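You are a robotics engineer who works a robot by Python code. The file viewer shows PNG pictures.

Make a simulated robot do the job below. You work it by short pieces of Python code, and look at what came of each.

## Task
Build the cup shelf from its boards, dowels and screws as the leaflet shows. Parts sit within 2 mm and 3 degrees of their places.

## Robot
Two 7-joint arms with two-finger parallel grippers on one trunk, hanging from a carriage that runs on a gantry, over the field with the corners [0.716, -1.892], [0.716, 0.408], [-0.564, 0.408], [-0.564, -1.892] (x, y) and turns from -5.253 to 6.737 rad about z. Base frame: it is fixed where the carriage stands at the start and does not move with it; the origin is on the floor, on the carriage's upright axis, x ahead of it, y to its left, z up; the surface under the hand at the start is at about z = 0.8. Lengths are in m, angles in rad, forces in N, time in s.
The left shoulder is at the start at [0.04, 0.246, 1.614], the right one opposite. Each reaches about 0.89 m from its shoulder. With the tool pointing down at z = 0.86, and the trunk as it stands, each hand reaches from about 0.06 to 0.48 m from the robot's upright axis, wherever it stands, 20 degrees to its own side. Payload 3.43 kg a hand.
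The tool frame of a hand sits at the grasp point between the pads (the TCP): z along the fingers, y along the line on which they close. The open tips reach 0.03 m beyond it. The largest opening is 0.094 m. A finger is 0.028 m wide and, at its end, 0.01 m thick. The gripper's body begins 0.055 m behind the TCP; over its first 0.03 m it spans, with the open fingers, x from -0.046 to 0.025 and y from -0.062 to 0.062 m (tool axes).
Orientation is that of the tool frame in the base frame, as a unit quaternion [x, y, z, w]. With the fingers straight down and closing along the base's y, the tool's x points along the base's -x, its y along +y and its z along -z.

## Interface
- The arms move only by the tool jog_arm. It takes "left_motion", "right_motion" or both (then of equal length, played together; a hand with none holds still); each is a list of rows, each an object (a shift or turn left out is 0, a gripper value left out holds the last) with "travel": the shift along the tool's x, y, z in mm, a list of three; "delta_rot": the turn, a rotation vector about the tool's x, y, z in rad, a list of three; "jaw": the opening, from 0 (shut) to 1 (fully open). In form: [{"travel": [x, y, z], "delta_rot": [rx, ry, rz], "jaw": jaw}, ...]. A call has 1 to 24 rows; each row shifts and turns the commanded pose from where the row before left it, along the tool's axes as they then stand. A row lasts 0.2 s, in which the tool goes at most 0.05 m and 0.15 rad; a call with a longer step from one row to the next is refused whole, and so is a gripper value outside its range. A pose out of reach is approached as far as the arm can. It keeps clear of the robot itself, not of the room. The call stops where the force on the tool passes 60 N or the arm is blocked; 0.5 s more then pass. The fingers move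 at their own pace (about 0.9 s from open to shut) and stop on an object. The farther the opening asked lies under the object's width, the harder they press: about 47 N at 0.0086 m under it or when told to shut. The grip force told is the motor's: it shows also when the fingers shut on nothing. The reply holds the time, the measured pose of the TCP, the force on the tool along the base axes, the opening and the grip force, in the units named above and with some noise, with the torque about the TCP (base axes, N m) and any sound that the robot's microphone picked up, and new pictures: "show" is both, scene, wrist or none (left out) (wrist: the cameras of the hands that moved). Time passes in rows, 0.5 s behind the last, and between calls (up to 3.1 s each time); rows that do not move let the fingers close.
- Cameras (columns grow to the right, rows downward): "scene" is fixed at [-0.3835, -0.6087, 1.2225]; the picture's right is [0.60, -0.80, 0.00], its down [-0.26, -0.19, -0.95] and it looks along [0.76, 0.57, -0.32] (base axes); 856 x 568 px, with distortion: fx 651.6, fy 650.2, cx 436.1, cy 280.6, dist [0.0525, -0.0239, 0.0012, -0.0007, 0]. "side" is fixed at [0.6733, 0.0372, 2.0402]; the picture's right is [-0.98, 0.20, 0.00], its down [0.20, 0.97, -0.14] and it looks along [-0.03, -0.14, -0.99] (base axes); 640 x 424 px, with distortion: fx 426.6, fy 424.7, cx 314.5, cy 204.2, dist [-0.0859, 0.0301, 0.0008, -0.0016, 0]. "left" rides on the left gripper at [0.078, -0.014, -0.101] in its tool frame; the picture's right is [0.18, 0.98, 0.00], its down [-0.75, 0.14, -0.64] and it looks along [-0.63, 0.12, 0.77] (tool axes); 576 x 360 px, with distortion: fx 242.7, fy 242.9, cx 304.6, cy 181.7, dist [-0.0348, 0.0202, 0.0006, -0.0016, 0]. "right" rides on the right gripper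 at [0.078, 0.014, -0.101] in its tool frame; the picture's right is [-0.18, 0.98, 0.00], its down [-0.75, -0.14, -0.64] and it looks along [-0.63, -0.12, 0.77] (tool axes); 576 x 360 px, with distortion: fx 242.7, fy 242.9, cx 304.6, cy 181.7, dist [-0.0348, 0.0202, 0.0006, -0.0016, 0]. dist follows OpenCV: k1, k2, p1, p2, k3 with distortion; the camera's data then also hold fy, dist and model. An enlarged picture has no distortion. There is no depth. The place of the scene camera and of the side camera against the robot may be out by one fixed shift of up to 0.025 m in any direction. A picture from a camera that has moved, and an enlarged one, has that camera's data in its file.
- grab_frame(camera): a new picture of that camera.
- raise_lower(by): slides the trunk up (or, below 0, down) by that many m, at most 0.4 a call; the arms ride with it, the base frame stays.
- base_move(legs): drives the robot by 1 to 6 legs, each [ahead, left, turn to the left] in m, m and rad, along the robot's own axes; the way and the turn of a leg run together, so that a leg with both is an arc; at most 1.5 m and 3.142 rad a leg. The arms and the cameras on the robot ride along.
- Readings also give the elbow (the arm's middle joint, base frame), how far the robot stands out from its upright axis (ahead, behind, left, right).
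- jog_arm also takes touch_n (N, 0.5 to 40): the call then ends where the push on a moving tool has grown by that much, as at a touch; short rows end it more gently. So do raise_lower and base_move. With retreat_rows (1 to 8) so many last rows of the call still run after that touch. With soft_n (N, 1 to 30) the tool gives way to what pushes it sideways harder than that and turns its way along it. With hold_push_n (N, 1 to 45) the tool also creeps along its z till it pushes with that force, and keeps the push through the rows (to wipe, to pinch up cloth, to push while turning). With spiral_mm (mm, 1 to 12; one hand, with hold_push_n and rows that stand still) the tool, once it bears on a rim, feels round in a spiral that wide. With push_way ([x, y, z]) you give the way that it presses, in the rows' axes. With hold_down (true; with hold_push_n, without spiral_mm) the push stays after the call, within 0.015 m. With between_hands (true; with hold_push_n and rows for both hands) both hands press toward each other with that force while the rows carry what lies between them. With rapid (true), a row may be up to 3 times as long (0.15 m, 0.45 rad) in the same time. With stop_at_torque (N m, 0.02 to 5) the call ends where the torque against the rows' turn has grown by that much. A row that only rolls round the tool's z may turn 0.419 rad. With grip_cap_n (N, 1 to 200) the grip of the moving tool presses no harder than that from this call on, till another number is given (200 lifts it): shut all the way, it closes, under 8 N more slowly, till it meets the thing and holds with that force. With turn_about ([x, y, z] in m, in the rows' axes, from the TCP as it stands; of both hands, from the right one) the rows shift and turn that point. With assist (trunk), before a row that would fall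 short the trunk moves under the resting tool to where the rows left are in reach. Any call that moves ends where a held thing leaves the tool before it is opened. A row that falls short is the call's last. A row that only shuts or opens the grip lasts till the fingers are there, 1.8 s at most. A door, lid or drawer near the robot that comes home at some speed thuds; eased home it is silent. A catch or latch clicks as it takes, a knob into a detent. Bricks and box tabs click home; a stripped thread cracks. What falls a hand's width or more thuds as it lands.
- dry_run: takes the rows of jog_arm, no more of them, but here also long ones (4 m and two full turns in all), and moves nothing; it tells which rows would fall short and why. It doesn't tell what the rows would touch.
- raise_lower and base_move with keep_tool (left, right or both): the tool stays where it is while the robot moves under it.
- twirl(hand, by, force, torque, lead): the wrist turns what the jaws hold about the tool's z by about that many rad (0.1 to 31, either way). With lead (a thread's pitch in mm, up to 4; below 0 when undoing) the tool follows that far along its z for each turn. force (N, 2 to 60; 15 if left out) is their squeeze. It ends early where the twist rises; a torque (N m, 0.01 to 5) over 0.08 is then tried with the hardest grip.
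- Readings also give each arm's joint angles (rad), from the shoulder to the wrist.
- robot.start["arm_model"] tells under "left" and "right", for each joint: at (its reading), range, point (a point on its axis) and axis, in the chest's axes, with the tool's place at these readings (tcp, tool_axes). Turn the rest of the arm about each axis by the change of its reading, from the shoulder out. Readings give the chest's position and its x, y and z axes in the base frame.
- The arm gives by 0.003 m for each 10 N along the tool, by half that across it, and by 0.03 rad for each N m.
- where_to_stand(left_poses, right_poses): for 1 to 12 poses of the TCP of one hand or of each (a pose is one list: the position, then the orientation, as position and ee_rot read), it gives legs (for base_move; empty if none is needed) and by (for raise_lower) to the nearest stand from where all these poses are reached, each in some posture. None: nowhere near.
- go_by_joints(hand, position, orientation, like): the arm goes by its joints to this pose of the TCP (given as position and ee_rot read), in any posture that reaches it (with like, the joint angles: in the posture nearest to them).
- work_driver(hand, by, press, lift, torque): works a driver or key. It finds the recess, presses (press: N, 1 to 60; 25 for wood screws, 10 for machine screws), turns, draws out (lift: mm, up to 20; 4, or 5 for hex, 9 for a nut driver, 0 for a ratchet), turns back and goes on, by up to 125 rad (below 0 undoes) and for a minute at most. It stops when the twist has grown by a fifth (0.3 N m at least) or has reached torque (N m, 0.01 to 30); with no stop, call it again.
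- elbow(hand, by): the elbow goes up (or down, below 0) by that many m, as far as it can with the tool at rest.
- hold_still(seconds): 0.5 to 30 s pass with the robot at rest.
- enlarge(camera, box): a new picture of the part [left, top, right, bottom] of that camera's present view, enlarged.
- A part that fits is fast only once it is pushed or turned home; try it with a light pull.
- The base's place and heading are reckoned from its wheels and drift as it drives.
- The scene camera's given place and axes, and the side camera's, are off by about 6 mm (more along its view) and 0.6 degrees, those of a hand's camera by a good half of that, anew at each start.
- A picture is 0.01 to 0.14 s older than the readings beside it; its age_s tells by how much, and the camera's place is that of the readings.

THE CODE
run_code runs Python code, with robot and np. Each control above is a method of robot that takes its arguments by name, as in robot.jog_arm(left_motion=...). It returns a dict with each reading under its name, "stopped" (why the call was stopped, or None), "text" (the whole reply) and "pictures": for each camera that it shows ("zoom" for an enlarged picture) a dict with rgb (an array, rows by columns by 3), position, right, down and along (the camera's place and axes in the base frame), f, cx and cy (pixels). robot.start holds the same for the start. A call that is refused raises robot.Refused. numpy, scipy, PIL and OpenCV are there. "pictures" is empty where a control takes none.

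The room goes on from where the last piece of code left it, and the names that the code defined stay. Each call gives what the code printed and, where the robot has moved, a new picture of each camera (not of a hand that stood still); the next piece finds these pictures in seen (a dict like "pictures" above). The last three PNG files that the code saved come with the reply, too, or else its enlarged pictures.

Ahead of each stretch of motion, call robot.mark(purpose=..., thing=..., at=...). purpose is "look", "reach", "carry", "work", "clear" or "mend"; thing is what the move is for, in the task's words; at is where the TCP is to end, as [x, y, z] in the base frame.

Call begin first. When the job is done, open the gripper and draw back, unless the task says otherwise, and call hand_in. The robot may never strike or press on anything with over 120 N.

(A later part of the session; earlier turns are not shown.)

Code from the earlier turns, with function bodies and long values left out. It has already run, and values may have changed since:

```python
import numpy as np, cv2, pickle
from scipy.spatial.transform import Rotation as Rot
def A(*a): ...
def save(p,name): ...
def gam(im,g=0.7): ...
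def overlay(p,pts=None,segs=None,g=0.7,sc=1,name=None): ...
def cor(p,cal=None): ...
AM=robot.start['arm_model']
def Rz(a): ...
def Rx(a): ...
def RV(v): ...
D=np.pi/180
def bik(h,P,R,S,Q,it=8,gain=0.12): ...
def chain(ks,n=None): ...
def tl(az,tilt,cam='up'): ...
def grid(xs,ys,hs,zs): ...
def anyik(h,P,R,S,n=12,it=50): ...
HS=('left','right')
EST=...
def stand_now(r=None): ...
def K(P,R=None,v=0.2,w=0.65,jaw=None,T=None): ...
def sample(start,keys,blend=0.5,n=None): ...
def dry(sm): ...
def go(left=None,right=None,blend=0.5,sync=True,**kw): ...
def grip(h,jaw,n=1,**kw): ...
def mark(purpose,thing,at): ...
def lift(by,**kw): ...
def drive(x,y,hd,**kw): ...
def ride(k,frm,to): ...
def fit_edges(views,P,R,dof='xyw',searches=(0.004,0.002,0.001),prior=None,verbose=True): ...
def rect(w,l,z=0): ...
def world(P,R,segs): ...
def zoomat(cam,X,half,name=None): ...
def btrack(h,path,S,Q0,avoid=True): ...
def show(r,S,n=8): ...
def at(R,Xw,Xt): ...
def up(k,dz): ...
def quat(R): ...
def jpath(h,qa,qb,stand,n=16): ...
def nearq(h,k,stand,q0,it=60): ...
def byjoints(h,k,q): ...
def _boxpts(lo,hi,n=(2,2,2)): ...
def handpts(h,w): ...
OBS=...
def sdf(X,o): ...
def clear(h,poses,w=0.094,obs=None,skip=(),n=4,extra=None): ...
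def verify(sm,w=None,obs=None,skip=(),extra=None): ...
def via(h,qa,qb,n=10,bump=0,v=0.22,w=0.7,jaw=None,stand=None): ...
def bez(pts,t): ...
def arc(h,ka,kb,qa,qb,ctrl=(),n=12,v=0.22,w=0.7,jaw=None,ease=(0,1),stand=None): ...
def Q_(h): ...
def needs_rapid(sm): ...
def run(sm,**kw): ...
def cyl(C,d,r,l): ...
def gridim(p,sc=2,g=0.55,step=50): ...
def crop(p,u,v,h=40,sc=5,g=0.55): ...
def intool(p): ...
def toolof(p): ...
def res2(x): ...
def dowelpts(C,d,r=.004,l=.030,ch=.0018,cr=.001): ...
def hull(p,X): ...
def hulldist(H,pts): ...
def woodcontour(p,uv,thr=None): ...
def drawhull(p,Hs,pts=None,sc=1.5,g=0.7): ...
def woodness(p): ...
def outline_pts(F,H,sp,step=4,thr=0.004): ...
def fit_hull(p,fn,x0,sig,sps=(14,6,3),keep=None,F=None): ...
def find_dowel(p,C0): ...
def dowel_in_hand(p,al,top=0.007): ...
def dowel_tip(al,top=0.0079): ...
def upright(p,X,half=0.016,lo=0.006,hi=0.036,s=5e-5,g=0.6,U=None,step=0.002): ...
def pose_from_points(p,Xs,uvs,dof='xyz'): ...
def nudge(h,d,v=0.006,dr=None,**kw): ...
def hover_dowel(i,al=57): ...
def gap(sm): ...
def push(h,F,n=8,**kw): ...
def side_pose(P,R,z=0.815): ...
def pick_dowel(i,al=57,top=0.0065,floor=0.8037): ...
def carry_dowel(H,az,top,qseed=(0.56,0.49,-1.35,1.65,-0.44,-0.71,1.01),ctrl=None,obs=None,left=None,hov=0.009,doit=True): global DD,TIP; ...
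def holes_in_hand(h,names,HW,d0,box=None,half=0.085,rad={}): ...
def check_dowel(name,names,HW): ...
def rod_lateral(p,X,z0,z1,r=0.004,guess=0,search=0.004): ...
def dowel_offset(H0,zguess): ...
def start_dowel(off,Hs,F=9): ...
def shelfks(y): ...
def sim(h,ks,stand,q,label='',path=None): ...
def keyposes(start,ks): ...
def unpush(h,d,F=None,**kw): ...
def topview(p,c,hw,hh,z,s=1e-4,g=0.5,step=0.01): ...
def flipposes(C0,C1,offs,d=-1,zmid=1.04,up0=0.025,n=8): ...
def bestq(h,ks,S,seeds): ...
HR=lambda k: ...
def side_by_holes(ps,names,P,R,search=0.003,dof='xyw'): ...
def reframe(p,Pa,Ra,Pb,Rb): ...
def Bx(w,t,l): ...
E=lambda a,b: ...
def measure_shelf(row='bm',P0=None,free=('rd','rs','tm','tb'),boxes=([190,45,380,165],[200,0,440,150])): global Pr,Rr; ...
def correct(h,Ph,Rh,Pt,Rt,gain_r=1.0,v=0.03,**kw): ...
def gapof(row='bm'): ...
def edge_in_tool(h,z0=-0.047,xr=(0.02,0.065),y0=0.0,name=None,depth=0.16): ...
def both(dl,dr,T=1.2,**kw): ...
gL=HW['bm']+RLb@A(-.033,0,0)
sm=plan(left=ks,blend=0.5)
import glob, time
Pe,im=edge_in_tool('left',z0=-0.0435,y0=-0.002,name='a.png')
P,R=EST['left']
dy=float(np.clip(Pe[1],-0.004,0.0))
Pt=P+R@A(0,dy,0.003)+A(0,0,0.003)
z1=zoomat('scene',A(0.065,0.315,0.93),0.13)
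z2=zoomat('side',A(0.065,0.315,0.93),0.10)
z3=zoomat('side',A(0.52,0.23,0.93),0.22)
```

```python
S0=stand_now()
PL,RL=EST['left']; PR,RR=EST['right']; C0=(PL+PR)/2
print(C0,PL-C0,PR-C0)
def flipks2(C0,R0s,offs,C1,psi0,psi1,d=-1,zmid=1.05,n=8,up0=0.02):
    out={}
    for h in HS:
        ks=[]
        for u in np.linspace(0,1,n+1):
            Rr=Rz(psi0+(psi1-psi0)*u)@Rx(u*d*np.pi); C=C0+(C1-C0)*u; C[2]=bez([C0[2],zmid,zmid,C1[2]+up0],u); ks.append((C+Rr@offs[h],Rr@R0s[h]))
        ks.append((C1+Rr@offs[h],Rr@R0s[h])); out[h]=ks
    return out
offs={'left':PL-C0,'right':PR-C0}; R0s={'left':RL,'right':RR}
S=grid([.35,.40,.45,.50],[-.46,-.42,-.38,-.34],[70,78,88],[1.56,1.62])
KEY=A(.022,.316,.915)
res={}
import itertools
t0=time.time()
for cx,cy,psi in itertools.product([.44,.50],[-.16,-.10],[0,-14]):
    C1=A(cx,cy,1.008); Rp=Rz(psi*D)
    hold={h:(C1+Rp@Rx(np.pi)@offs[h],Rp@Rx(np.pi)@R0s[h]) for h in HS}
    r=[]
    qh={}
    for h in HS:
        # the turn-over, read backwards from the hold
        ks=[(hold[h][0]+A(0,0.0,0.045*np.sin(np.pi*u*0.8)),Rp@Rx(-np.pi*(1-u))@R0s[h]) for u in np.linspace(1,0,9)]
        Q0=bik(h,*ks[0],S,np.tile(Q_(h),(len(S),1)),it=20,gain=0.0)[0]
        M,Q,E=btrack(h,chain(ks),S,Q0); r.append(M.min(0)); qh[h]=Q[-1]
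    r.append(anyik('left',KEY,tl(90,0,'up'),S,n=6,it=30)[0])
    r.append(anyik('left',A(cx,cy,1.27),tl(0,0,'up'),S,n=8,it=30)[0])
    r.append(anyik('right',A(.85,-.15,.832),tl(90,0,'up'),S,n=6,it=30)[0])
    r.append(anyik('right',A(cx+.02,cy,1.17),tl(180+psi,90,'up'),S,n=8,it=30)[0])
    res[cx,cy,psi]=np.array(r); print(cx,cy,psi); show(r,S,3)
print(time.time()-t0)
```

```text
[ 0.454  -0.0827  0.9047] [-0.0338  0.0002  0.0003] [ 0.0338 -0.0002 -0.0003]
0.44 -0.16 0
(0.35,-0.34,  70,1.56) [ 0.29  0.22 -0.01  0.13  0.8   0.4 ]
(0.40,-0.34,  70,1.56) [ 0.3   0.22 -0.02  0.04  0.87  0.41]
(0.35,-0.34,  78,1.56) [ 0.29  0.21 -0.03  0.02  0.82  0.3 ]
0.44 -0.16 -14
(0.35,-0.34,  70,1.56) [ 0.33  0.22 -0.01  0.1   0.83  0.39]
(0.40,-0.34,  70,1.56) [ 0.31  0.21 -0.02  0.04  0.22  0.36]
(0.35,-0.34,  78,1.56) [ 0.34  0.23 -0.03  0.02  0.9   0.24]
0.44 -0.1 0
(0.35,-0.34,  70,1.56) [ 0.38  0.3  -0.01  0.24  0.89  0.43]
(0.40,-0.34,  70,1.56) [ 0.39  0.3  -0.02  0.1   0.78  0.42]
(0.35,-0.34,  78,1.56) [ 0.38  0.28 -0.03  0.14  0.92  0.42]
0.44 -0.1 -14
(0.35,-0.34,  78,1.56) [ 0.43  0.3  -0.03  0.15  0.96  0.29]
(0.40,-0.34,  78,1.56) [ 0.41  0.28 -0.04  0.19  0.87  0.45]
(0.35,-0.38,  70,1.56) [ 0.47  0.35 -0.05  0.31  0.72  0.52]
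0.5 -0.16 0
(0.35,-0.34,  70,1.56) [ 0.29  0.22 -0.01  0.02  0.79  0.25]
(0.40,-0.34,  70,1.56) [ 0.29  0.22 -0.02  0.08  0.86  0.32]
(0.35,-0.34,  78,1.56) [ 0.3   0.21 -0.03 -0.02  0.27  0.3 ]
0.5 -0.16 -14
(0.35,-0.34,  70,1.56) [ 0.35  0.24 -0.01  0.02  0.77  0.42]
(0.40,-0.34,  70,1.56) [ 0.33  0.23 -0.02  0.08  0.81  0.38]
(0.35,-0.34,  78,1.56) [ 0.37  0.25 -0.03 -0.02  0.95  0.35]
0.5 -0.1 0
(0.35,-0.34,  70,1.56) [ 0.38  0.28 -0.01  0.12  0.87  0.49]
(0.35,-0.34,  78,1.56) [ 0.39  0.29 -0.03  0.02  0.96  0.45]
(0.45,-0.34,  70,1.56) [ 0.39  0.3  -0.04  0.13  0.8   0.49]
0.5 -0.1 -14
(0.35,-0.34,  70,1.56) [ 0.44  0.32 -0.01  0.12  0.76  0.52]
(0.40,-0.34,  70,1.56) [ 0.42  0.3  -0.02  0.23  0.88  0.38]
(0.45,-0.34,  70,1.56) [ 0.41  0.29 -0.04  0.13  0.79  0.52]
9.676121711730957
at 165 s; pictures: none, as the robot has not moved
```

```python
S=grid([.28,.34,.40,.46],[-.38,-.33,-.28,-.23],[55,65,75,85],[1.56,1.62])
KEY=A(.022,.316,.938)
mk=anyik('left',KEY,tl(90,0,'up'),S,n=8,it=30)[0]; ms=anyik('right',A(.85,-.15,.832),tl(90,0,'up'),S,n=8,it=30)[0]
ok=(mk>0.2)&(ms>0.2); print(ok.sum(),len(S)); S=S[ok]; mk=mk[ok]; ms=ms[ok]
res={}
t0=time.time()
for cx,cy,psi in itertools.product([.42,.48,.54],[-.08,-.03,.02],[0,-20]):
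    C1=A(cx,cy,1.008); Rp=Rz(psi*D)
    hold={h:(C1+Rp@Rx(np.pi)@offs[h],Rp@Rx(np.pi)@R0s[h]) for h in HS}
    r=[]
    for h in HS:
        ks=[(hold[h][0]+A(0,0.0,0.045*np.sin(np.pi*u*0.8)),Rp@Rx(-np.pi*(1-u))@R0s[h]) for u in np.linspace(1,0,9)]
        Q0=bik(h,*ks[0],S,np.tile(Q_(h),(len(S),1)),it=20,gain=0.0)[0]
        M,Q,E=btrack(h,chain(ks),S,Q0); r.append(M.min(0))
    r.append(mk)
    r.append(anyik('left',A(cx,cy,1.28),tl(0,0,'up'),S,n=16,it=40)[0])
    r.append(ms)
    r.append(anyik('right',A(cx+.02,cy,1.17),tl(180+psi,90,'up'),S,n=8,it=30)[0])
    res[cx,cy,psi]=np.array(r); print(cx,cy,psi); show(r,S,3)
print(time.time()-t0); print(np.array(AM['left']['range']),np.array(AM['right']['range']))
```

```text
59 128
0.42 -0.08 0
(0.34,-0.33,  75,1.56) [0.4  0.3  0.23 0.23 0.85 0.46]
(0.34,-0.33,  65,1.56) [0.4  0.25 0.49 0.16 0.79 0.53]
(0.28,-0.33,  65,1.56) [0.39 0.13 0.47 0.24 0.51 0.48]
0.42 -0.08 -20
(0.28,-0.33,  55,1.56) [0.45 0.34 0.64 0.24 0.27 0.58]
(0.28,-0.33,  65,1.56) [0.46 0.33 0.47 0.23 0.51 0.58]
(0.34,-0.33,  75,1.56) [0.45 0.31 0.23 0.23 0.85 0.31]
0.42 -0.03 0
(0.34,-0.33,  75,1.56) [0.47 0.24 0.23 0.31 0.85 0.42]
(0.34,-0.28,  75,1.56) [0.4  0.3  0.61 0.23 0.7  0.5 ]
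(0.40,-0.28,  85,1.56) [0.41 0.29 0.23 0.22 1.13 0.47]
0.42 -0.03 -20
(0.28,-0.33,  65,1.56) [0.52 0.39 0.47 0.32 0.51 0.62]
(0.34,-0.33,  65,1.56) [0.5  0.36 0.49 0.24 0.79 0.56]
(0.28,-0.28,  55,1.56) [0.45 0.34 0.46 0.24 0.37 0.53]
0.42 0.02 0
(0.34,-0.28,  75,1.56) [0.47 0.24 0.61 0.31 0.7  0.59]
(0.40,-0.28,  85,1.56) [0.48 0.35 0.23 0.32 1.13 0.58]
(0.34,-0.23,  75,1.56) [0.4  0.3  0.7  0.23 1.04 0.5 ]
0.42 0.02 -20
(0.28,-0.28,  65,1.56) [0.52 0.39 0.67 0.32 0.75 0.64]
(0.34,-0.28,  75,1.56) [0.52 0.36 0.61 0.31 0.7  0.49]
(0.34,-0.28,  65,1.56) [0.5  0.36 0.7  0.24 0.8  0.49]
0.48 -0.08 0
(0.40,-0.33,  65,1.56) [0.4  0.25 0.37 0.16 0.74 0.38]
(0.34,-0.33,  65,1.56) [0.39 0.13 0.49 0.23 0.79 0.48]
(0.40,-0.28,  75,1.56) [0.32 0.24 0.42 0.12 0.94 0.16]
0.48 -0.08 -20
(0.34,-0.33,  55,1.56) [0.45 0.34 0.66 0.24 0.56 0.55]
(0.34,-0.33,  65,1.56) [0.46 0.33 0.49 0.23 0.79 0.38]
(0.34,-0.28,  55,1.56) [0.38 0.28 0.71 0.21 0.76 0.51]
0.48 -0.03 0
(0.40,-0.28,  75,1.56) [0.4  0.3  0.42 0.23 0.94 0.51]
(0.40,-0.28,  65,1.56) [0.4  0.25 0.57 0.16 0.88 0.52]
(0.34,-0.33,  75,1.56) [0.47 0.13 0.23 0.16 0.85 0.56]
0.48 -0.03 -20
(0.34,-0.33,  65,1.56) [0.52 0.39 0.49 0.32 0.79 0.58]
(0.34,-0.28,  55,1.56) [0.45 0.34 0.71 0.24 0.76 0.54]
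(0.40,-0.33,  65,1.56) [0.5  0.36 0.37 0.24 0.74 0.42]
0.48 0.02 0
(0.40,-0.28,  75,1.56) [0.47 0.24 0.42 0.31 0.94 0.54]
(0.40,-0.23,  75,1.56) [0.4  0.3  0.56 0.23 0.9  0.4 ]
(0.46,-0.23,  85,1.56) [0.41 0.29 0.37 0.22 1.04 0.49]
0.48 0.02 -20
(0.34,-0.28,  65,1.56) [0.52 0.39 0.7  0.32 0.8  0.64]
(0.40,-0.28,  75,1.56) [0.52 0.36 0.42 0.31 0.94 0.59]
(0.40,-0.28,  65,1.56) [0.5  0.36 0.57 0.24 0.88 0.57]
0.54 -0.08 0
(0.40,-0.33,  65,1.56) [0.39 0.13 0.37 0.23 0.74 0.42]
(0.40,-0.28,  55,1.56) [0.32 0.13 0.8  0.21 0.76 0.4 ]
(0.46,-0.28,  75,1.56) [0.32 0.24 0.48 0.12 0.91 0.38]
0.54 -0.08 -20
(0.40,-0.33,  55,1.56) [0.45 0.34 0.58 0.24 0.65 0.59]
(0.40,-0.33,  65,1.56) [0.46 0.33 0.37 0.23 0.74 0.52]
(0.40,-0.28,  55,1.56) [0.38 0.28 0.8  0.21 0.76 0.52]
0.54 -0.03 0
(0.46,-0.28,  75,1.56) [0.4  0.3  0.48 0.23 0.91 0.52]
(0.46,-0.28,  65,1.56) [0.4  0.25 0.52 0.16 0.86 0.54]
(0.40,-0.28,  65,1.56) [0.39 0.13 0.57 0.23 0.88 0.5 ]
0.54 -0.03 -20
(0.40,-0.33,  65,1.56) [0.52 0.39 0.37 0.33 0.74 0.58]
(0.40,-0.28,  55,1.56) [0.45 0.34 0.8  0.24 0.76 0.58]
(0.40,-0.28,  65,1.56) [0.46 0.33 0.57 0.23 0.88 0.56]
0.54 0.02 0
(0.46,-0.28,  75,1.56) [0.47 0.24 0.48 0.31 0.91 0.59]
(0.46,-0.23,  75,1.56) [0.4  0.3  0.62 0.23 1.08 0.34]
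(0.46,-0.23,  65,1.56) [0.4  0.25 0.76 0.16 0.98 0.44]
0.54 0.02 -20
(0.40,-0.28,  65,1.56) [0.52 0.39 0.57 0.32 0.88 0.58]
(0.46,-0.28,  75,1.56) [0.52 0.36 0.48 0.31 0.91 0.53]
(0.46,-0.28,  65,1.56) [0.5  0.36 0.52 0.24 0.86 0.58]
15.969655513763428
[[-1.1519  2.9671]
 [-0.2     2.5656]
 [-2.5656  2.5656]
 [ 0.0349  2.5133]
 [-1.4661  1.4661]
 [-2.0071  2.0071]
 [-3.002   3.002 ]] [[-1.1519  2.9671]
 [-0.2     2.5656]
 [-2.5656  2.5656]
 [ 0.0349  2.5133]
 [-1.4661  1.4661]
 [-2.0071  2.0071]
 [-3.002   3.002 ]]
at 165 s; pictures: none, as the robot has not moved
```

```python
aa=np.arange(.2,.66,.05); ll=np.arange(-.2,.41,.05)
for dz in (-.34,-.28):
    S=np.array([(-a,-l,0,-dz) for a in aa for l in ll])
    m,Qb=anyik('left',A(0,0,0),tl(90,0,'up'),S,n=20,it=45)
    rg=np.array(AM['left']['range']); mm=np.minimum(Qb-rg[:,0],rg[:,1]-Qb)
    print('dz',dz,'left:',np.round(ll,2))
    for i,a in enumerate(aa): print('%.2f'%a,' '.join('%5.2f/%d'%(m[i*len(ll)+j],mm[i*len(ll)+j].argmin()+1) for j in range(len(ll))))
    for i,j in ((2,2),(3,4),(4,4),(5,4),(5,6)): print(aa[i],ll[j],Qb[i*len(ll)+j])
```

```text
dz -0.34 left: [-0.2  -0.15 -0.1  -0.05 -0.    0.05  0.1   0.15  0.2   0.25  0.3   0.35  0.4 ]
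0.20 -0.04/2 -0.04/2 -0.02/2  0.02/2  0.14/2  0.08/4 -0.01/4 -0.03/4 -0.05/4 -0.05/4 -0.04/4 -0.03/4 -0.01/4
0.25 -0.05/2 -0.03/2  0.02/2  0.10/2  0.22/2  0.18/4  0.09/4  0.02/4 -0.01/4 -0.02/4 -0.01/4  0.03/4  0.10/4
0.30 -0.05/2 -0.03/2  0.03/2  0.15/2  0.29/2  0.31/4  0.22/4  0.15/4  0.11/4  0.10/4  0.12/4  0.15/4  0.22/4
0.35 -0.05/2 -0.02/2  0.05/2  0.18/2  0.32/2  0.34/5  0.33/5  0.30/5  0.27/4  0.23/5  0.22/1  0.29/4  0.35/4
0.40 -0.05/2 -0.04/2  0.05/2  0.19/2  0.33/2  0.33/5  0.33/5  0.31/5  0.28/5  0.25/5  0.22/5  0.24/1  0.31/1
0.45 -0.06/2 -0.03/2  0.03/2  0.17/2  0.31/2  0.33/5  0.32/5  0.32/5  0.29/5  0.27/5  0.24/5  0.22/5  0.21/1
0.50 -0.07/2 -0.04/2 -0.00/2  0.13/2  0.27/2  0.32/5  0.31/5  0.31/5  0.29/5  0.27/5  0.26/5  0.24/5  0.22/5
0.55 -0.10/2 -0.07/2 -0.02/2  0.03/2  0.19/2  0.30/5  0.30/5  0.30/5  0.29/5  0.28/5  0.27/5  0.26/5  0.24/5
0.60 -0.12/2 -0.09/2 -0.06/2 -0.03/2  0.04/2  0.21/2  0.27/5  0.28/5  0.28/5  0.27/5  0.26/5  0.25/5  0.24/5
0.65 -0.14/2 -0.11/2 -0.08/2 -0.07/2 -0.04/2  0.02/2  0.13/2  0.27/2  0.26/5  0.25/5  0.24/5  0.25/5  0.28/3
0.3 -0.10000000000000003 [ 1.6859 -0.1737 -1.8987  1.8041 -1.2069  0.0319  1.9647]
0.35 -5.551115123125783e-17 [ 1.7478  0.1173 -1.9936  1.9591 -1.1343  0.0162  1.8074]
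0.39999999999999997 -5.551115123125783e-17 [ 1.7372  0.1251 -1.9972  1.8018 -1.1402  0.0711  1.6564]
0.44999999999999996 -5.551115123125783e-17 [ 1.7206  0.1082 -2.0005  1.6208 -1.151   0.1288  1.5074]
0.44999999999999996 0.09999999999999992 [ 1.7465  0.3811 -2.0395  1.8048 -1.1432  0.0684  1.3996]
dz -0.28 left: [-0.2  -0.15 -0.1  -0.05 -0.    0.05  0.1   0.15  0.2   0.25  0.3   0.35  0.4 ]
0.20 -0.08/2 -0.05/2 -0.02/2  0.04/2  0.12/4 -0.06/4 -0.04/4 -0.06/4 -0.07/4 -0.08/4 -0.07/4 -0.06/4 -0.03/4
0.25 -0.07/2 -0.03/2  0.02/2  0.12/2  0.23/4  0.10/4 -0.00/4 -0.02/4 -0.04/4 -0.04/4 -0.03/4 -0.02/4  0.02/4
0.30 -0.06/2 -0.04/2  0.04/2  0.17/2  0.30/2  0.23/4  0.14/4  0.07/4  0.03/4  0.02/4  0.04/4  0.07/4  0.14/4
0.35 -0.05/2 -0.04/2  0.06/2  0.19/2  0.33/2  0.36/5  0.29/4  0.23/4  0.19/4  0.19/4  0.18/4  0.23/4  0.29/4
0.40 -0.05/2 -0.02/2  0.06/2  0.20/2  0.33/2  0.35/5  0.33/5  0.31/5  0.27/5  0.22/5  0.22/2  0.31/2  0.38/2
0.45 -0.06/2 -0.02/2  0.04/2  0.18/2  0.31/2  0.34/5  0.32/5  0.30/5  0.27/5  0.24/5  0.20/5  0.22/2  0.29/2
0.50 -0.07/2 -0.04/2 -0.00/2  0.13/2  0.27/2  0.32/5  0.31/5  0.30/5  0.28/5  0.25/5  0.22/5  0.19/5  0.19/2
0.55 -0.09/2 -0.05/2 -0.02/2  0.05/2  0.20/2  0.29/5  0.30/5  0.29/5  0.27/5  0.25/5  0.23/5  0.21/5  0.19/5
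0.60 -0.12/2 -0.07/2 -0.04/2 -0.02/2  0.06/2  0.22/2  0.27/5  0.27/5  0.26/5  0.25/5  0.23/5  0.21/5  0.20/5
0.65 -0.14/2 -0.11/2 -0.09/2 -0.06/2 -0.04/2  0.02/2  0.16/2  0.24/5  0.24/5  0.22/5  0.22/5  0.20/5  0.27/2
0.3 -0.10000000000000003 [ 1.8854 -0.1633 -1.8618  1.8799 -1.1523  0.1946  2.0384]
0.35 -5.551115123125783e-17 [ 1.9196  0.131  -1.9621  2.0297 -1.1149  0.1642  1.8677]
0.39999999999999997 -5.551115123125783e-17 [ 1.9073  0.133  -1.9896  1.8715 -1.1206  0.2125  1.7159]
0.44999999999999996 -5.551115123125783e-17 [ 1.8838  0.1139 -2.0084  1.6905 -1.1377  0.2625  1.5651]
0.44999999999999996 0.09999999999999992 [ 1.9151  0.3838 -2.0593  1.8721 -1.1411  0.2025  1.4534]
at 165 s; pictures: none, as the robot has not moved
```

```python
def jchain(h,ks,stand,q,seeds=None,label=''):
    """track through the key poses; report margins"""
    M,Q,E=btrack(h,chain(ks),[stand],q); rg=np.array(AM[h]['range']); mm=np.minimum(Q[:,0]-rg[:,0],rg[:,1]-Q[:,0])
    i=int(M.argmin()); print(label,'margin %.2f (joint %d, at %d/%d)'%(M.min(),mm[i].argmin()+1,i,len(M)),'q',np.round(Q[-1,0],2),'elbow',np.round(E[-1,0],2)); return Q[-1,0]
S1=(S0[0],S0[1],S0[2],1.568)
for SS,W in (((.37,-.31,72*D,1.568),A(.435,.045,1.009)),((.36,-.31,68*D,1.568),A(.45,.04,1.009))):
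    print('---',SS)
    psi=SS[2]-S0[2]; Rp=Rz(psi)
    Cr=ride((W,np.eye(3)),SS,S1)[0]; print('before drive',Cr)
    fk_=flipks2(C0+A(0,0,.1),R0s,offs,Cr,0,0,zmid=1.05,up0=0.025)
    qh={h:jchain(h,fk_[h],S1,Q_(h),label=h+' flip') for h in HS}
    hold={h:(W+Rp@Rx(np.pi)@offs[h],Rp@Rx(np.pi)@R0s[h]) for h in HS}
    back=lambda k,d:(k[0]-k[1][:,2]*d,k[1])
    for cam in ('up','under'):
        kk=(KEY,tl(90,0,cam))
        q=jchain('left',[hold['left'],back(hold['left'],.1),up(kk,.1),kk],SS,qh['left'],label='key '+cam)
        kd=(A(W[0],W[1],1.29),tl(90,0,cam))
        q=jchain('left',[kk,up(kk,.1),(A(.2,.2,1.25),kk[1]),kd,up(kd,-.05)],SS,q,label='   drive')
    ksr=(A(.8055,-.2,.833),tl(90,0,'up'))
    q=jchain('right',[hold['right'],back(hold['right'],.1),up(ksr,.08),ksr],SS,qh['right'],label='screw')
    for az in (90,110,130,150):
        kp=at(tl(az+psi/D,90,'up'),A(W[0],W[1],1.16),A(0,0,.027))
        q2=jchain('right',[ksr,up(ksr,.1),up(kp,.03),kp],SS,q,label='   place %d'%az)
        jchain('right',[kp,back(kp,.06),back(hold['right'],.1),hold['right']],SS,q2,label='        rehold')
```

```text
--- (0.37, -0.31, 1.2566370614359172, 1.568)
before drive [ 0.454  -0.1106  1.009 ]
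left flip margin 0.47 (joint 7, at 0/18) q [ 0.4   0.47 -1.11  0.88 -0.81  1.04 -0.13] elbow [ 0.12 -0.28  1.28]
right flip margin 0.24 (joint 2, at 17/18) q [ 0.47  0.22 -1.07  0.64 -1.02  0.94 -0.32] elbow [ 0.79 -0.27  1.27]
key up margin 0.06 (joint 3, at 12/13) q [ 1.01  0.56 -2.32  0.46 -0.52  0.53 -0.85] elbow [0.07 0.08 1.39]
   drive margin 0.06 (joint 3, at 0/15) q [ 1.74  0.28 -1.96  2.05 -1.19 -0.01  0.48] elbow [0.19 0.14 1.61]
key under margin -0.30 (joint 4, at 14/15) q [ 0.76  0.5  -0.19  0.1  -0.69 -0.73  0.6 ] elbow [0.07 0.07 1.37]
   drive margin -0.60 (joint 7, at 13/15) q [ 1.55  0.33 -1.76  2.02 -1.41 -0.1   3.57] elbow [0.17 0.14 1.56]
screw margin 0.22 (joint 5, at 2/15) q [ 0.65  0.84 -1.99  1.28 -0.33 -0.29 -1.5 ] elbow [ 0.88 -0.29  1.36]
   place 90 margin -0.20 (joint 5, at 8/13) q [-0.    0.07 -1.5   1.51  1.47  0.01 -3.01] elbow [ 0.61 -0.34  1.23]
        rehold margin -1.59 (joint 7, at 17/18) q [ 0.45 -0.01 -1.96  0.13  1.27  1.2  -4.6 ] elbow [ 0.63 -0.21  1.26]
   place 110 margin 0.05 (joint 5, at 10/13) q [ 0.28  0.33 -1.8   1.7   1.36 -0.15 -2.85] elbow [ 0.72 -0.29  1.25]
        rehold margin -1.59 (joint 7, at 16/17) q [ 0.45 -0.01 -1.96  0.13  1.27  1.2  -4.6 ] elbow [ 0.63 -0.21  1.26]
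   place 130 margin 0.33 (joint 7, at 11/13) q [ 0.52  0.54 -1.96  1.81  1.1  -0.09 -2.62] elbow [ 0.8  -0.26  1.3 ]
        rehold margin -1.59 (joint 7, at 16/17) q [ 0.45 -0.01 -1.96  0.13  1.27  1.2  -4.6 ] elbow [ 0.63 -0.21  1.26]
   place 150 margin 0.44 (joint 4, at 7/13) q [ 0.66  0.68 -1.92  1.81  0.71  0.16 -2.45] elbow [ 0.85 -0.25  1.34]
        rehold margin 0.53 (joint 7, at 2/18) q [ 0.52  0.37 -1.5   0.93 -0.2   1.03  0.38] elbow [ 0.76 -0.22  1.29]
--- (0.36, -0.31, 1.1868238913561442, 1.568)
before drive [ 0.4542 -0.1101  1.009 ]
left flip margin 0.47 (joint 7, at 0/18) q [ 0.4   0.47 -1.11  0.88 -0.81  1.05 -0.13] elbow [ 0.12 -0.28  1.28]
right flip margin 0.24 (joint 2, at 17/18) q [ 0.47  0.22 -1.07  0.64 -1.02  0.95 -0.32] elbow [ 0.79 -0.27  1.27]
key up margin 0.23 (joint 3, at 12/13) q [ 1.02  0.7  -2.21  0.63 -0.55  0.41 -0.88] elbow [0.05 0.1  1.41]
   drive margin 0.17 (joint 5, at 8/15) q [ 1.74  0.28 -1.96  2.05 -1.2  -0.01  0.54] elbow [0.21 0.15 1.61]
key under margin -0.13 (joint 4, at 14/15) q [ 0.67  0.6  -0.46  0.27 -0.91 -0.54  1.01] elbow [0.05 0.07 1.36]
   drive margin -0.67 (joint 7, at 13/15) q [ 1.55  0.33 -1.75  2.02 -1.41 -0.1   3.64] elbow [0.19 0.16 1.55]
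screw margin 0.21 (joint 5, at 2/15) q [ 0.75  0.77 -2.09  1.23 -0.35 -0.24 -1.48] elbow [ 0.87 -0.29  1.36]
   place 90 margin -0.25 (joint 5, at 8/13) q [ 0.02  0.07 -1.52  1.5   1.49 -0.01 -3.01] elbow [ 0.6  -0.35  1.23]
        rehold margin -1.60 (joint 7, at 17/18) q [ 0.45 -0.01 -1.96  0.13  1.26  1.21 -4.6 ] elbow [ 0.63 -0.23  1.26]
   place 110 margin 0.01 (joint 5, at 10/13) q [ 0.3   0.33 -1.83  1.7   1.39 -0.17 -2.84] elbow [ 0.71 -0.31  1.25]
        rehold margin -1.60 (joint 7, at 16/17) q [ 0.45 -0.01 -1.96  0.13  1.26  1.21 -4.6 ] elbow [ 0.63 -0.23  1.26]
   place 130 margin 0.30 (joint 5, at 12/13) q [ 0.58  0.51 -2.05  1.8   1.16 -0.12 -2.59] elbow [ 0.79 -0.27  1.3 ]
        rehold margin -1.60 (joint 7, at 16/17) q [ 0.45 -0.01 -1.96  0.13  1.26  1.2  -4.6 ] elbow [ 0.63 -0.23  1.26]
   place 150 margin 0.45 (joint 3, at 5/12) q [ 0.72  0.66 -2.01  1.8   0.78  0.14 -2.41] elbow [ 0.84 -0.27  1.34]
        rehold margin 0.50 (joint 3, at 1/17) q [ 0.53  0.38 -1.55  0.94 -0.1   1.03  0.45] elbow [ 0.75 -0.25  1.29]
at 165 s; pictures: none, as the robot has not moved
```

```python
SS=(.35,-.30,66*D,1.568); W=A(.456,.036,1.009)
mark('carry','left side with bottom shelf',W)
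r=lift(0.10)
z1=zoomat('scene',A(.453,-.12,.96),0.2); save(gam(z1['rgb']),'a.png')
```

```text
L [ 0.4201 -0.0853  1.0025] F [2.5, -1.9, -7.4] T [0.27, 0.05, -0.24] w 0.0204 46.9 q [ 0.56  0.49 -1.7   0.87  0.34  1.15 -2.34]  off [-0.1 -2.8 -2.5] mm [ 6.  3. -7.] mrad
R [ 0.488  -0.0856  1.0036] F [-3.3, 1.1, -0.8] T [0.18, 0.14, 0.08] w 0.0199 47.3 q [ 0.56  0.31 -1.64  0.81  0.11  1.09 -2.51]  off [ 0.1 -2.6 -0.8] mm [ 4. 13.  3.] mrad
t 166.3 stand [ 0.49  -0.469  1.538  1.567] stopped: None ['stops so far: 2']
at 166 s; pictures: scene, right, left, side, a.png
```

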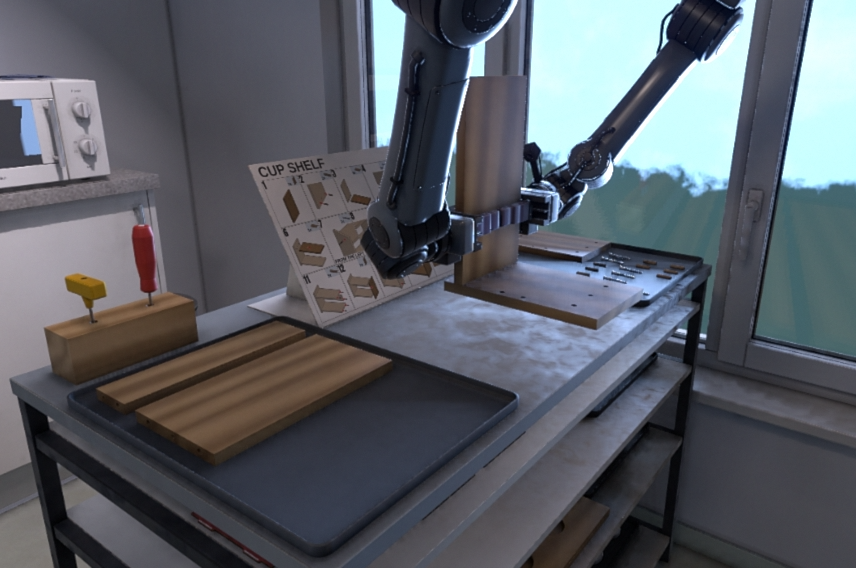

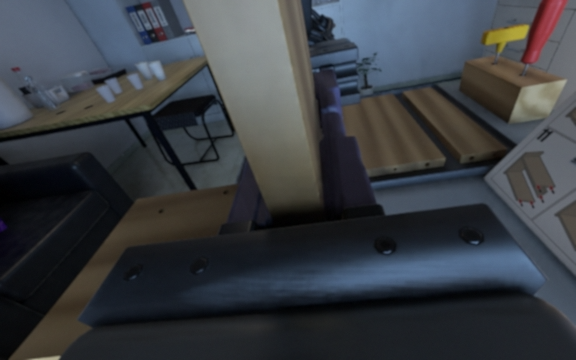

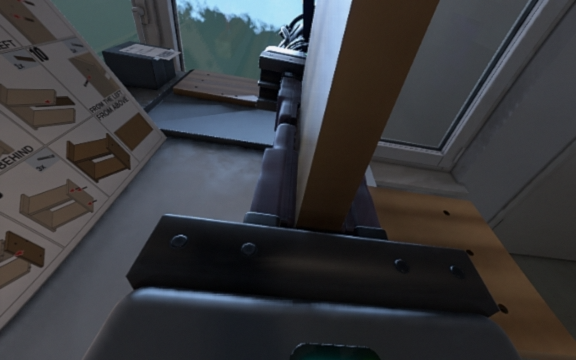

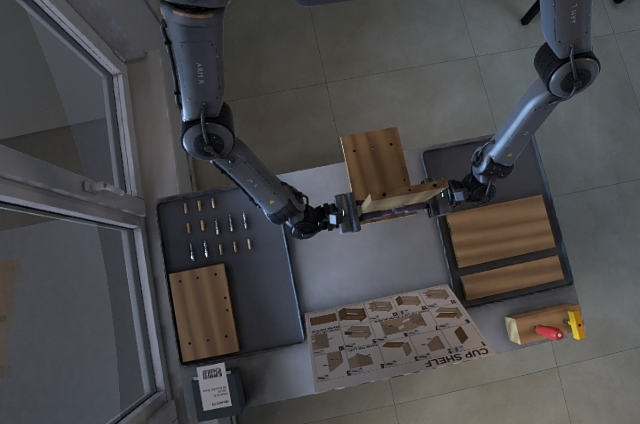

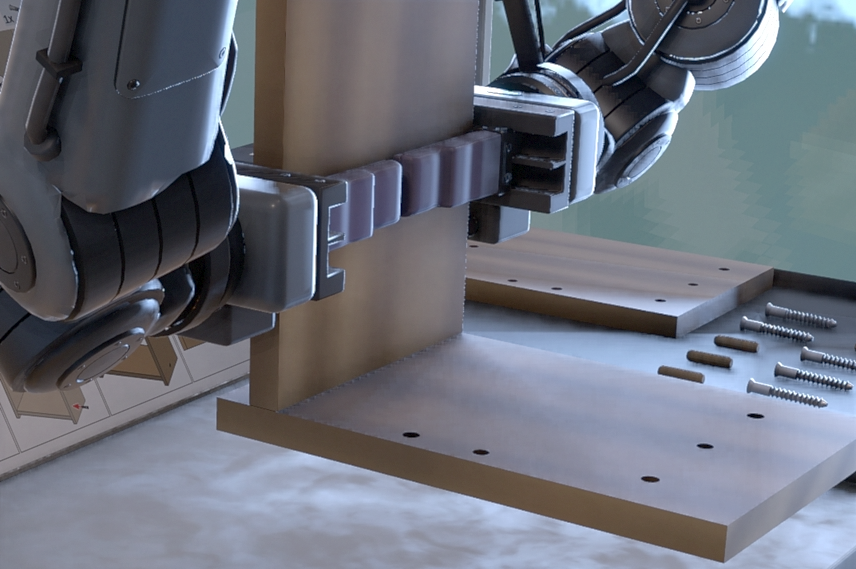

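```python
def midC(): return (EST['left'][0]+EST['right'][0])/2
def rigid(keys,blend=0.6):
    """keys: for the middle between the TCPs, with its turn counted from now"""
    C=midC(); ps,_=sample((C,np.eye(3)),keys,blend)
    return {h:([(P+R@(EST[h][0]-C),R@EST[h][1]) for P,R in ps],[None]*len(ps)) for h in HS},ps
def flipkeys(C1,psi0,psi1,d,zmid,n=8,w=0.68,C0=None):
    C0=midC() if C0 is None else C0; ks=[]
    for u in np.arange(1,n+1)/n:
        C=C0+(C1-C0)*u; C[2]=bez([C0[2],zmid,zmid,C1[2]],u); ks.append(K(C,Rz(psi0+(psi1-psi0)*u)@Rx(u*d*np.pi)@Rz(-psi0),v=0.15,w=w))
    return ks
def boardpts(lo,hi,n=(3,3,3)): return _boxpts(lo,hi,n)
Cr=ride((W,np.eye(3)),SS,stand_now())[0]; print(Cr)
sm,ps_=rigid(flipkeys(A(Cr[0],Cr[1],1.036),0,0,-1,1.055))
verify(sm)
ld=np.vstack([boardpts((-.08,-.008,-.09),(.08,.008,.209)),boardpts((-.08,-.2245,-.106),(.08,.0255,-.09))])
X=np.array([ld@R.T+P for P,R in ps_]).reshape(-1,3); print({k:round(float(sdf(X,o).min()),3) for k,o in OBS.items()})
print(needs_rapid(sm),dry(sm))
```

```text
[ 0.4618 -0.1179  1.0079]
left 27 rows; margin 0.49 at 0 q end [ 0.3   0.56 -1.    1.11 -0.77  0.92 -0.04] elbow z min 1.28
     [(-0.0079, 'fingers', 'shelfB', 16), (-0.0079, 'tips', 'shelfB', 7), (0.0006, 'body', 'shelfB', 26), (0.0328, 'cam', 'shelfB', 21)]
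right 27 rows; margin 0.43 at 0 q end [ 0.35  0.34 -0.91  0.96 -1.    0.76 -0.21] elbow z min 1.27
     [(-0.0077, 'fingers', 'shelfB', 21), (-0.0076, 'tips', 'shelfB', 5), (0.0095, 'body', 'shelfB', 0), (0.0428, 'cam', 'shelfB', 0)]
{'table': 0.028, 'tray1': 0.086, 'rimS': 0.23, 'rimW': 0.199, 'sideR': 0.39, 'leaflet': 0.136, 'block': 0.306, 'parcel': 0.421, 'window': 0.638, 'sideL': 0.012, 'shelfB': -0.008}
False every row is in reach
at 166 s; pictures: scene, side
```

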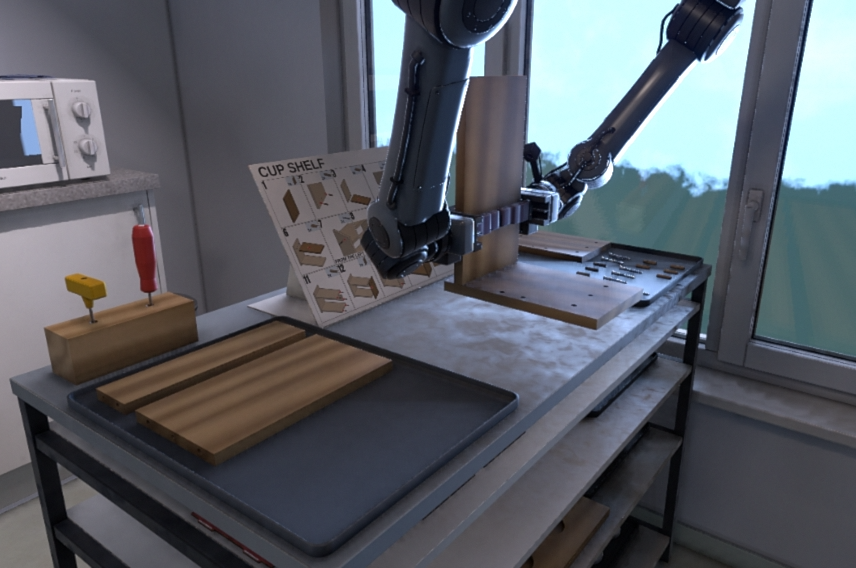

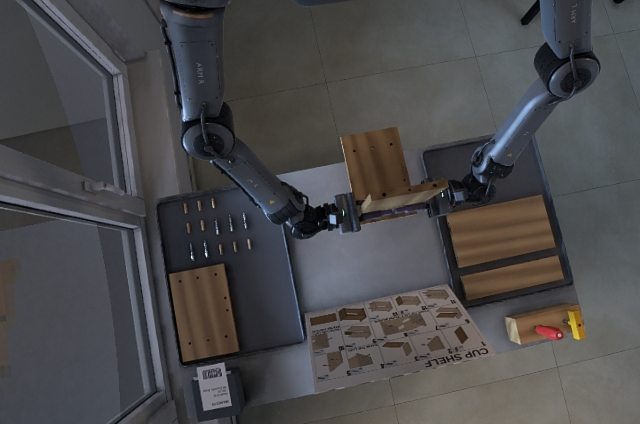

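```python
OBS.pop('shelfB',None); OBS.pop('sideL',None)
sm,ps_=rigid(flipkeys(A(Cr[0],Cr[1],1.036),0,0,-1,1.055,w=0.72),blend=0.4)
print(len(ps_),needs_rapid(sm))
r=run(sm)
```

```text
24 False
L [ 0.429  -0.1168  1.037 ] F [2.1, -3.2, -12.7] T [-0.16, 0.19, -0.26] w 0.0204 47.1 q [ 0.31  0.56 -1.02  1.12 -0.75  0.92 -0.01]  off [1.2 1.3 0.4] mm [-18.   1.  -1.] mrad
R [ 0.4955 -0.1166  1.0377] F [-1.0, 4.2, 3.0] T [-0.3, 0.31, -0.05] w 0.0199 47.0 q [ 0.35  0.34 -0.91  0.95 -1.    0.76 -0.2 ]  off [-0.2  1.2  2.3] mm [-16.   3.   1.] mrad
t 171.5 stand [ 0.49  -0.469  1.538  1.567] stopped: None ["left joints allow a turn about the tool's z of: [4.538, -3.491]", "right joints allow a turn about the tool's z of: [3.491, -4.538]", 'stops so far: 2']
at 171 s; pictures: scene, right, left, side
```

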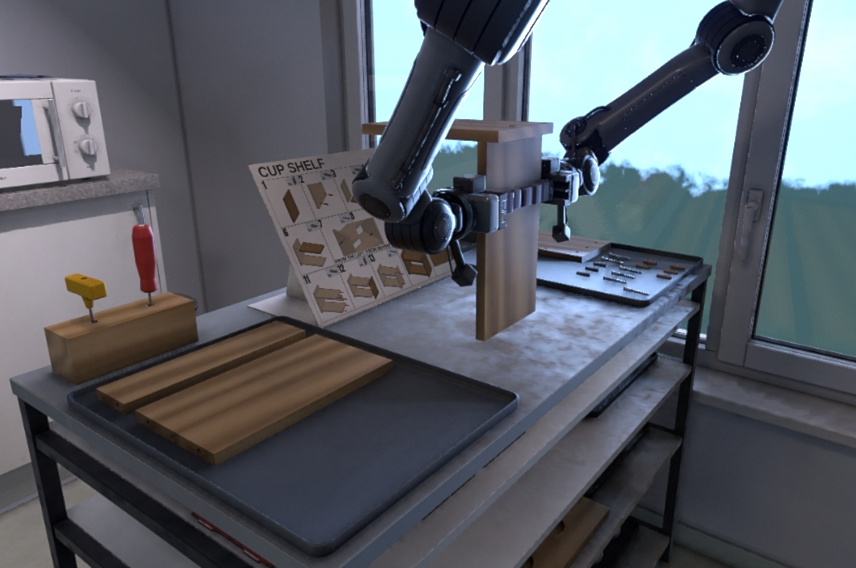

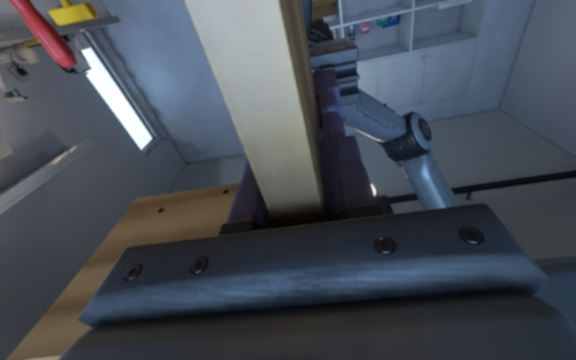

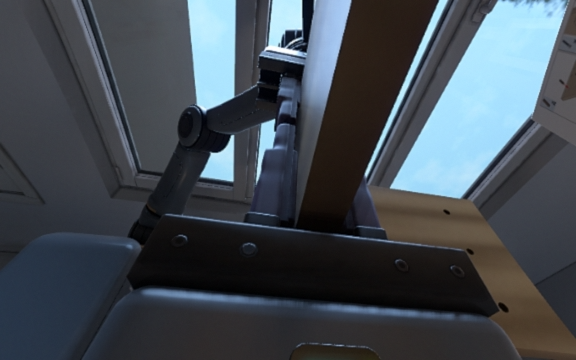

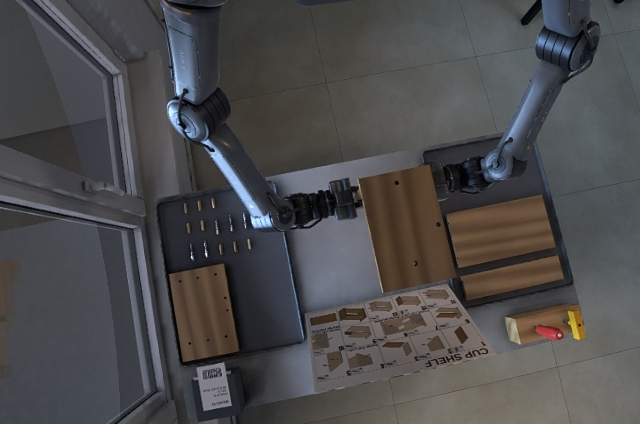

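```python
r=drive(.35,-.30,66)
C=midC(); Rt=EST['left'][1]
# frame of the side's outer face: x' to the front, y' toward its top end
Ra=np.c_[Rt[:,2],np.cross(-Rt[:,0],Rt[:,2]),-Rt[:,0]]; print(C,np.degrees(Rot.from_matrix(Ra).as_euler('xyz')))
Pa=C+Ra@A(0,.0995,.1057)
sz=zoomat('side',Pa,0.2); cz=zoomat('scene',C+A(0,0,-.04),0.28)
shelfU=[(A(-.08,-.1075,-.016),A(-.08,-.1075,-.09)),(A(.08,-.1075,-.2),A(.08,-.1075,-.3145)),(A(-.08,-.1075,-.2),A(-.08,-.1075,-.3145)),(A(-.08,-.0915,-.2),A(-.08,-.0915,-.3145)),(A(-.08,-.1075,-.3145),A(.08,-.1075,-.3145))]
sideU=[(A(-.08,-.125,0),A(.08,-.125,0)),(A(-.08,-.125,-.016),A(.08,-.125,-.016)),(A(-.08,-.125,0),A(-.08,.125,0)),(A(-.08,-.125,-.016),A(-.08,.125,-.016))]
Pa,Ra=fit_edges([(sz,rect(.16,.25)),(cz,shelfU+sideU)],Pa,Ra,dof='xyzuvw',searches=(0.006,0.003,0.0015))
overlay(cor(sz),segs=world(Pa,Ra,rect(.16,.25)),name='a.png'); overlay(cor(cz),segs=world(Pa,Ra,shelfU+sideU),name='b.png')
print('foot',Pa+Ra@A(0,-.0995,-.3145))
```

```text
leg [ 0.134  0.175 -0.386]
L [0.4267 0.0508 1.0374] F [-0.1, -3.1, -13.5] T [-0.09, 0.2, -0.24] w 0.0204 47.5 q [ 0.31  0.56 -1.01  1.12 -0.75  0.92 -0.01] 
R [0.4901 0.0252 1.0374] F [-0.6, 3.1, 2.7] T [-0.1, 0.45, -0.04] w 0.0199 47.3 q [ 0.35  0.34 -0.91  0.95 -1.    0.76 -0.2 ] 
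t 173.4 stand [ 0.352 -0.3    1.153  1.568] stopped: None ['stops so far: 2']
[0.4584 0.038  1.0374] [ -0.7316  -0.0571 -21.6023]
fit [0.4962 0.1332 1.1409] rpy [ -0.87  -0.03 -21.79] n 346 inl 0.93 med px 0.19
foot [0.4576 0.0363 0.828 ]
at 173 s; pictures: scene, right, left, side, a.png, b.png
```

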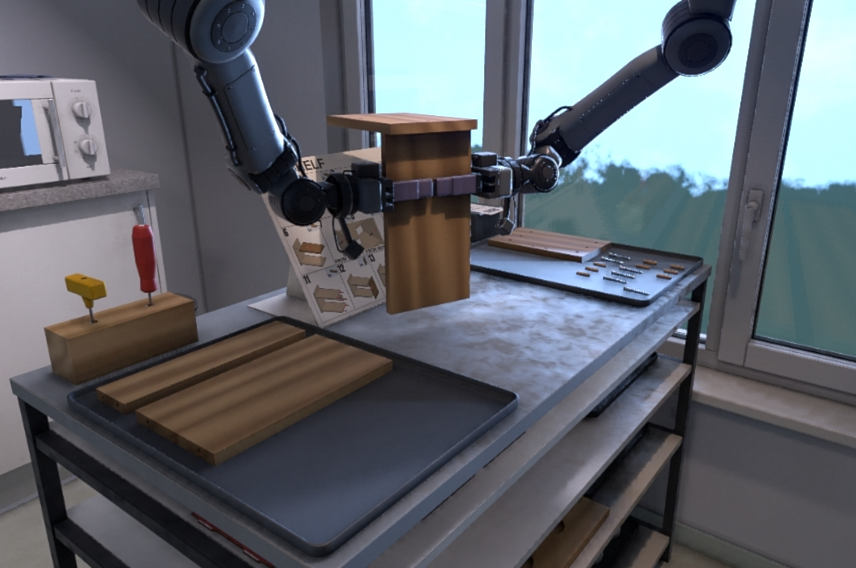

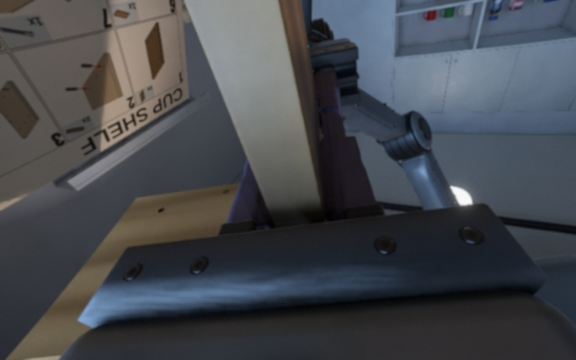

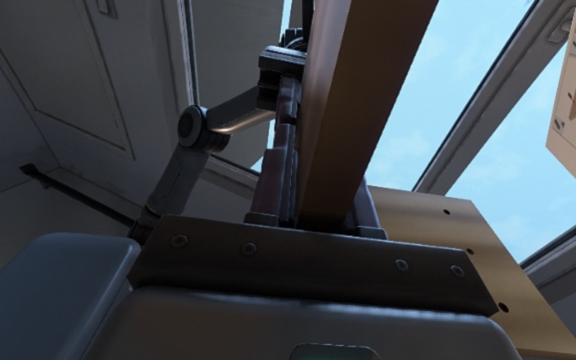

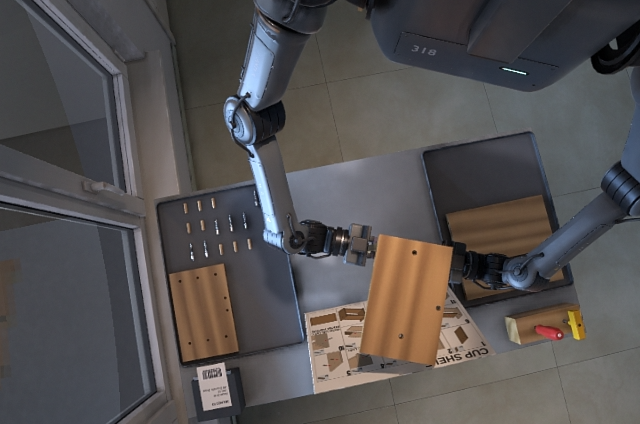

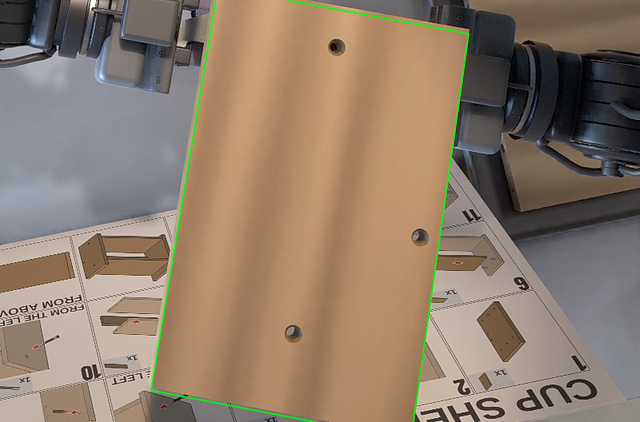

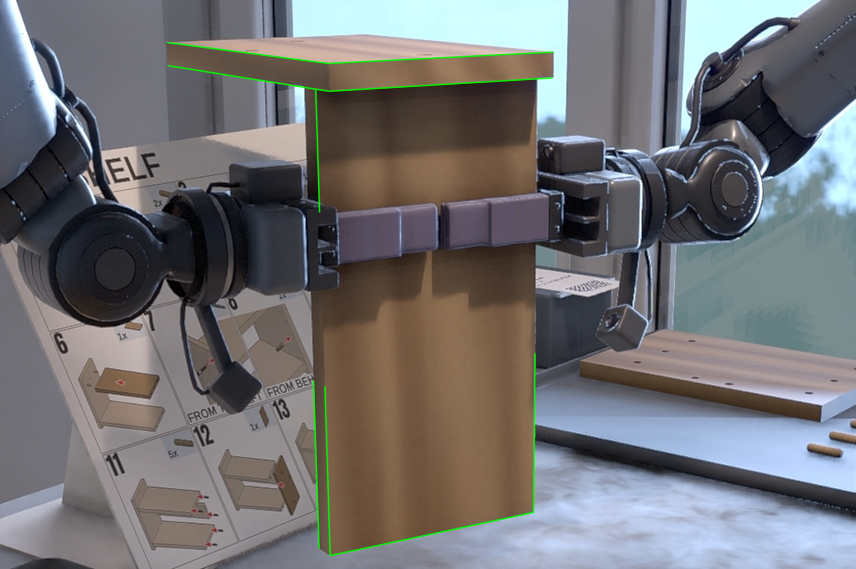

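```python
C=midC(); yaw=Rot.from_matrix(Ra).as_euler('xyz')[2]; T=Rz(yaw)@Ra.T
mark('carry','left side with bottom shelf',C-A(0,0,.03))
sm,ps_=rigid([K(C-A(0,0,.023),T,v=0.025,w=0.1),K(C-A(0,0,.031),T,v=0.007)],blend=0.2)
r=run(sm,touch_n=11,check=False)
def measureU(P0,R0,extra=(),dof='xyzuvw',show=True):
    sz=zoomat('side',P0,0.23); cz=zoomat('scene',P0+R0@A(0,-.06,-.15),0.28)
    P,R=fit_edges([(sz,rect(.16,.25)),(cz,shelfU+sideU+list(extra))],P0,R0,dof=dof,searches=(0.006,0.003,0.0015))
    if show: overlay(cor(cz),segs=world(P,R,shelfU+sideU+list(extra)),name='b.png')
    print('foot',P+R@A(0,-.0995,-.3145)); return P,R
Pa,Ra=measureU(A(Pa[0],Pa[1],1.114),Rz(yaw))
```

```text
L [0.427  0.0505 1.0095] F [-1.4, -0.4, 3.7] T [-0.31, 0.85, 0.22] w 0.0204 47.1 q [ 0.37  0.49 -1.12  0.94 -0.74  1.02 -0.06]  off [ 0.3 -0.3  3.1] mm [-9.  1. -0.] mrad
R [0.4891 0.0261 1.0077] F [0.4, -2.4, 8.8] T [-0.52, -0.12, -0.11] w 0.0199 46.7 q [ 0.44  0.26 -1.06  0.73 -0.97  0.92 -0.26]  off [-1.   0.9  1.3] mm [-9.  4. -3.] mrad
t 176.2 stand [ 0.351 -0.3    1.153  1.568] stopped: None ["left joints allow a turn about the tool's z of: [4.712, -3.665]", "right joints allow a turn about the tool's z of: [3.665, -4.712]", 'stops so far: 2']
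fit [0.4957 0.1324 1.1125] rpy [ -0.64   0.03 -21.92] n 390 inl 0.89 med px 0.33
foot [0.4571 0.0369 0.7991]
at 176 s; pictures: scene, right, left, side, b.png
```

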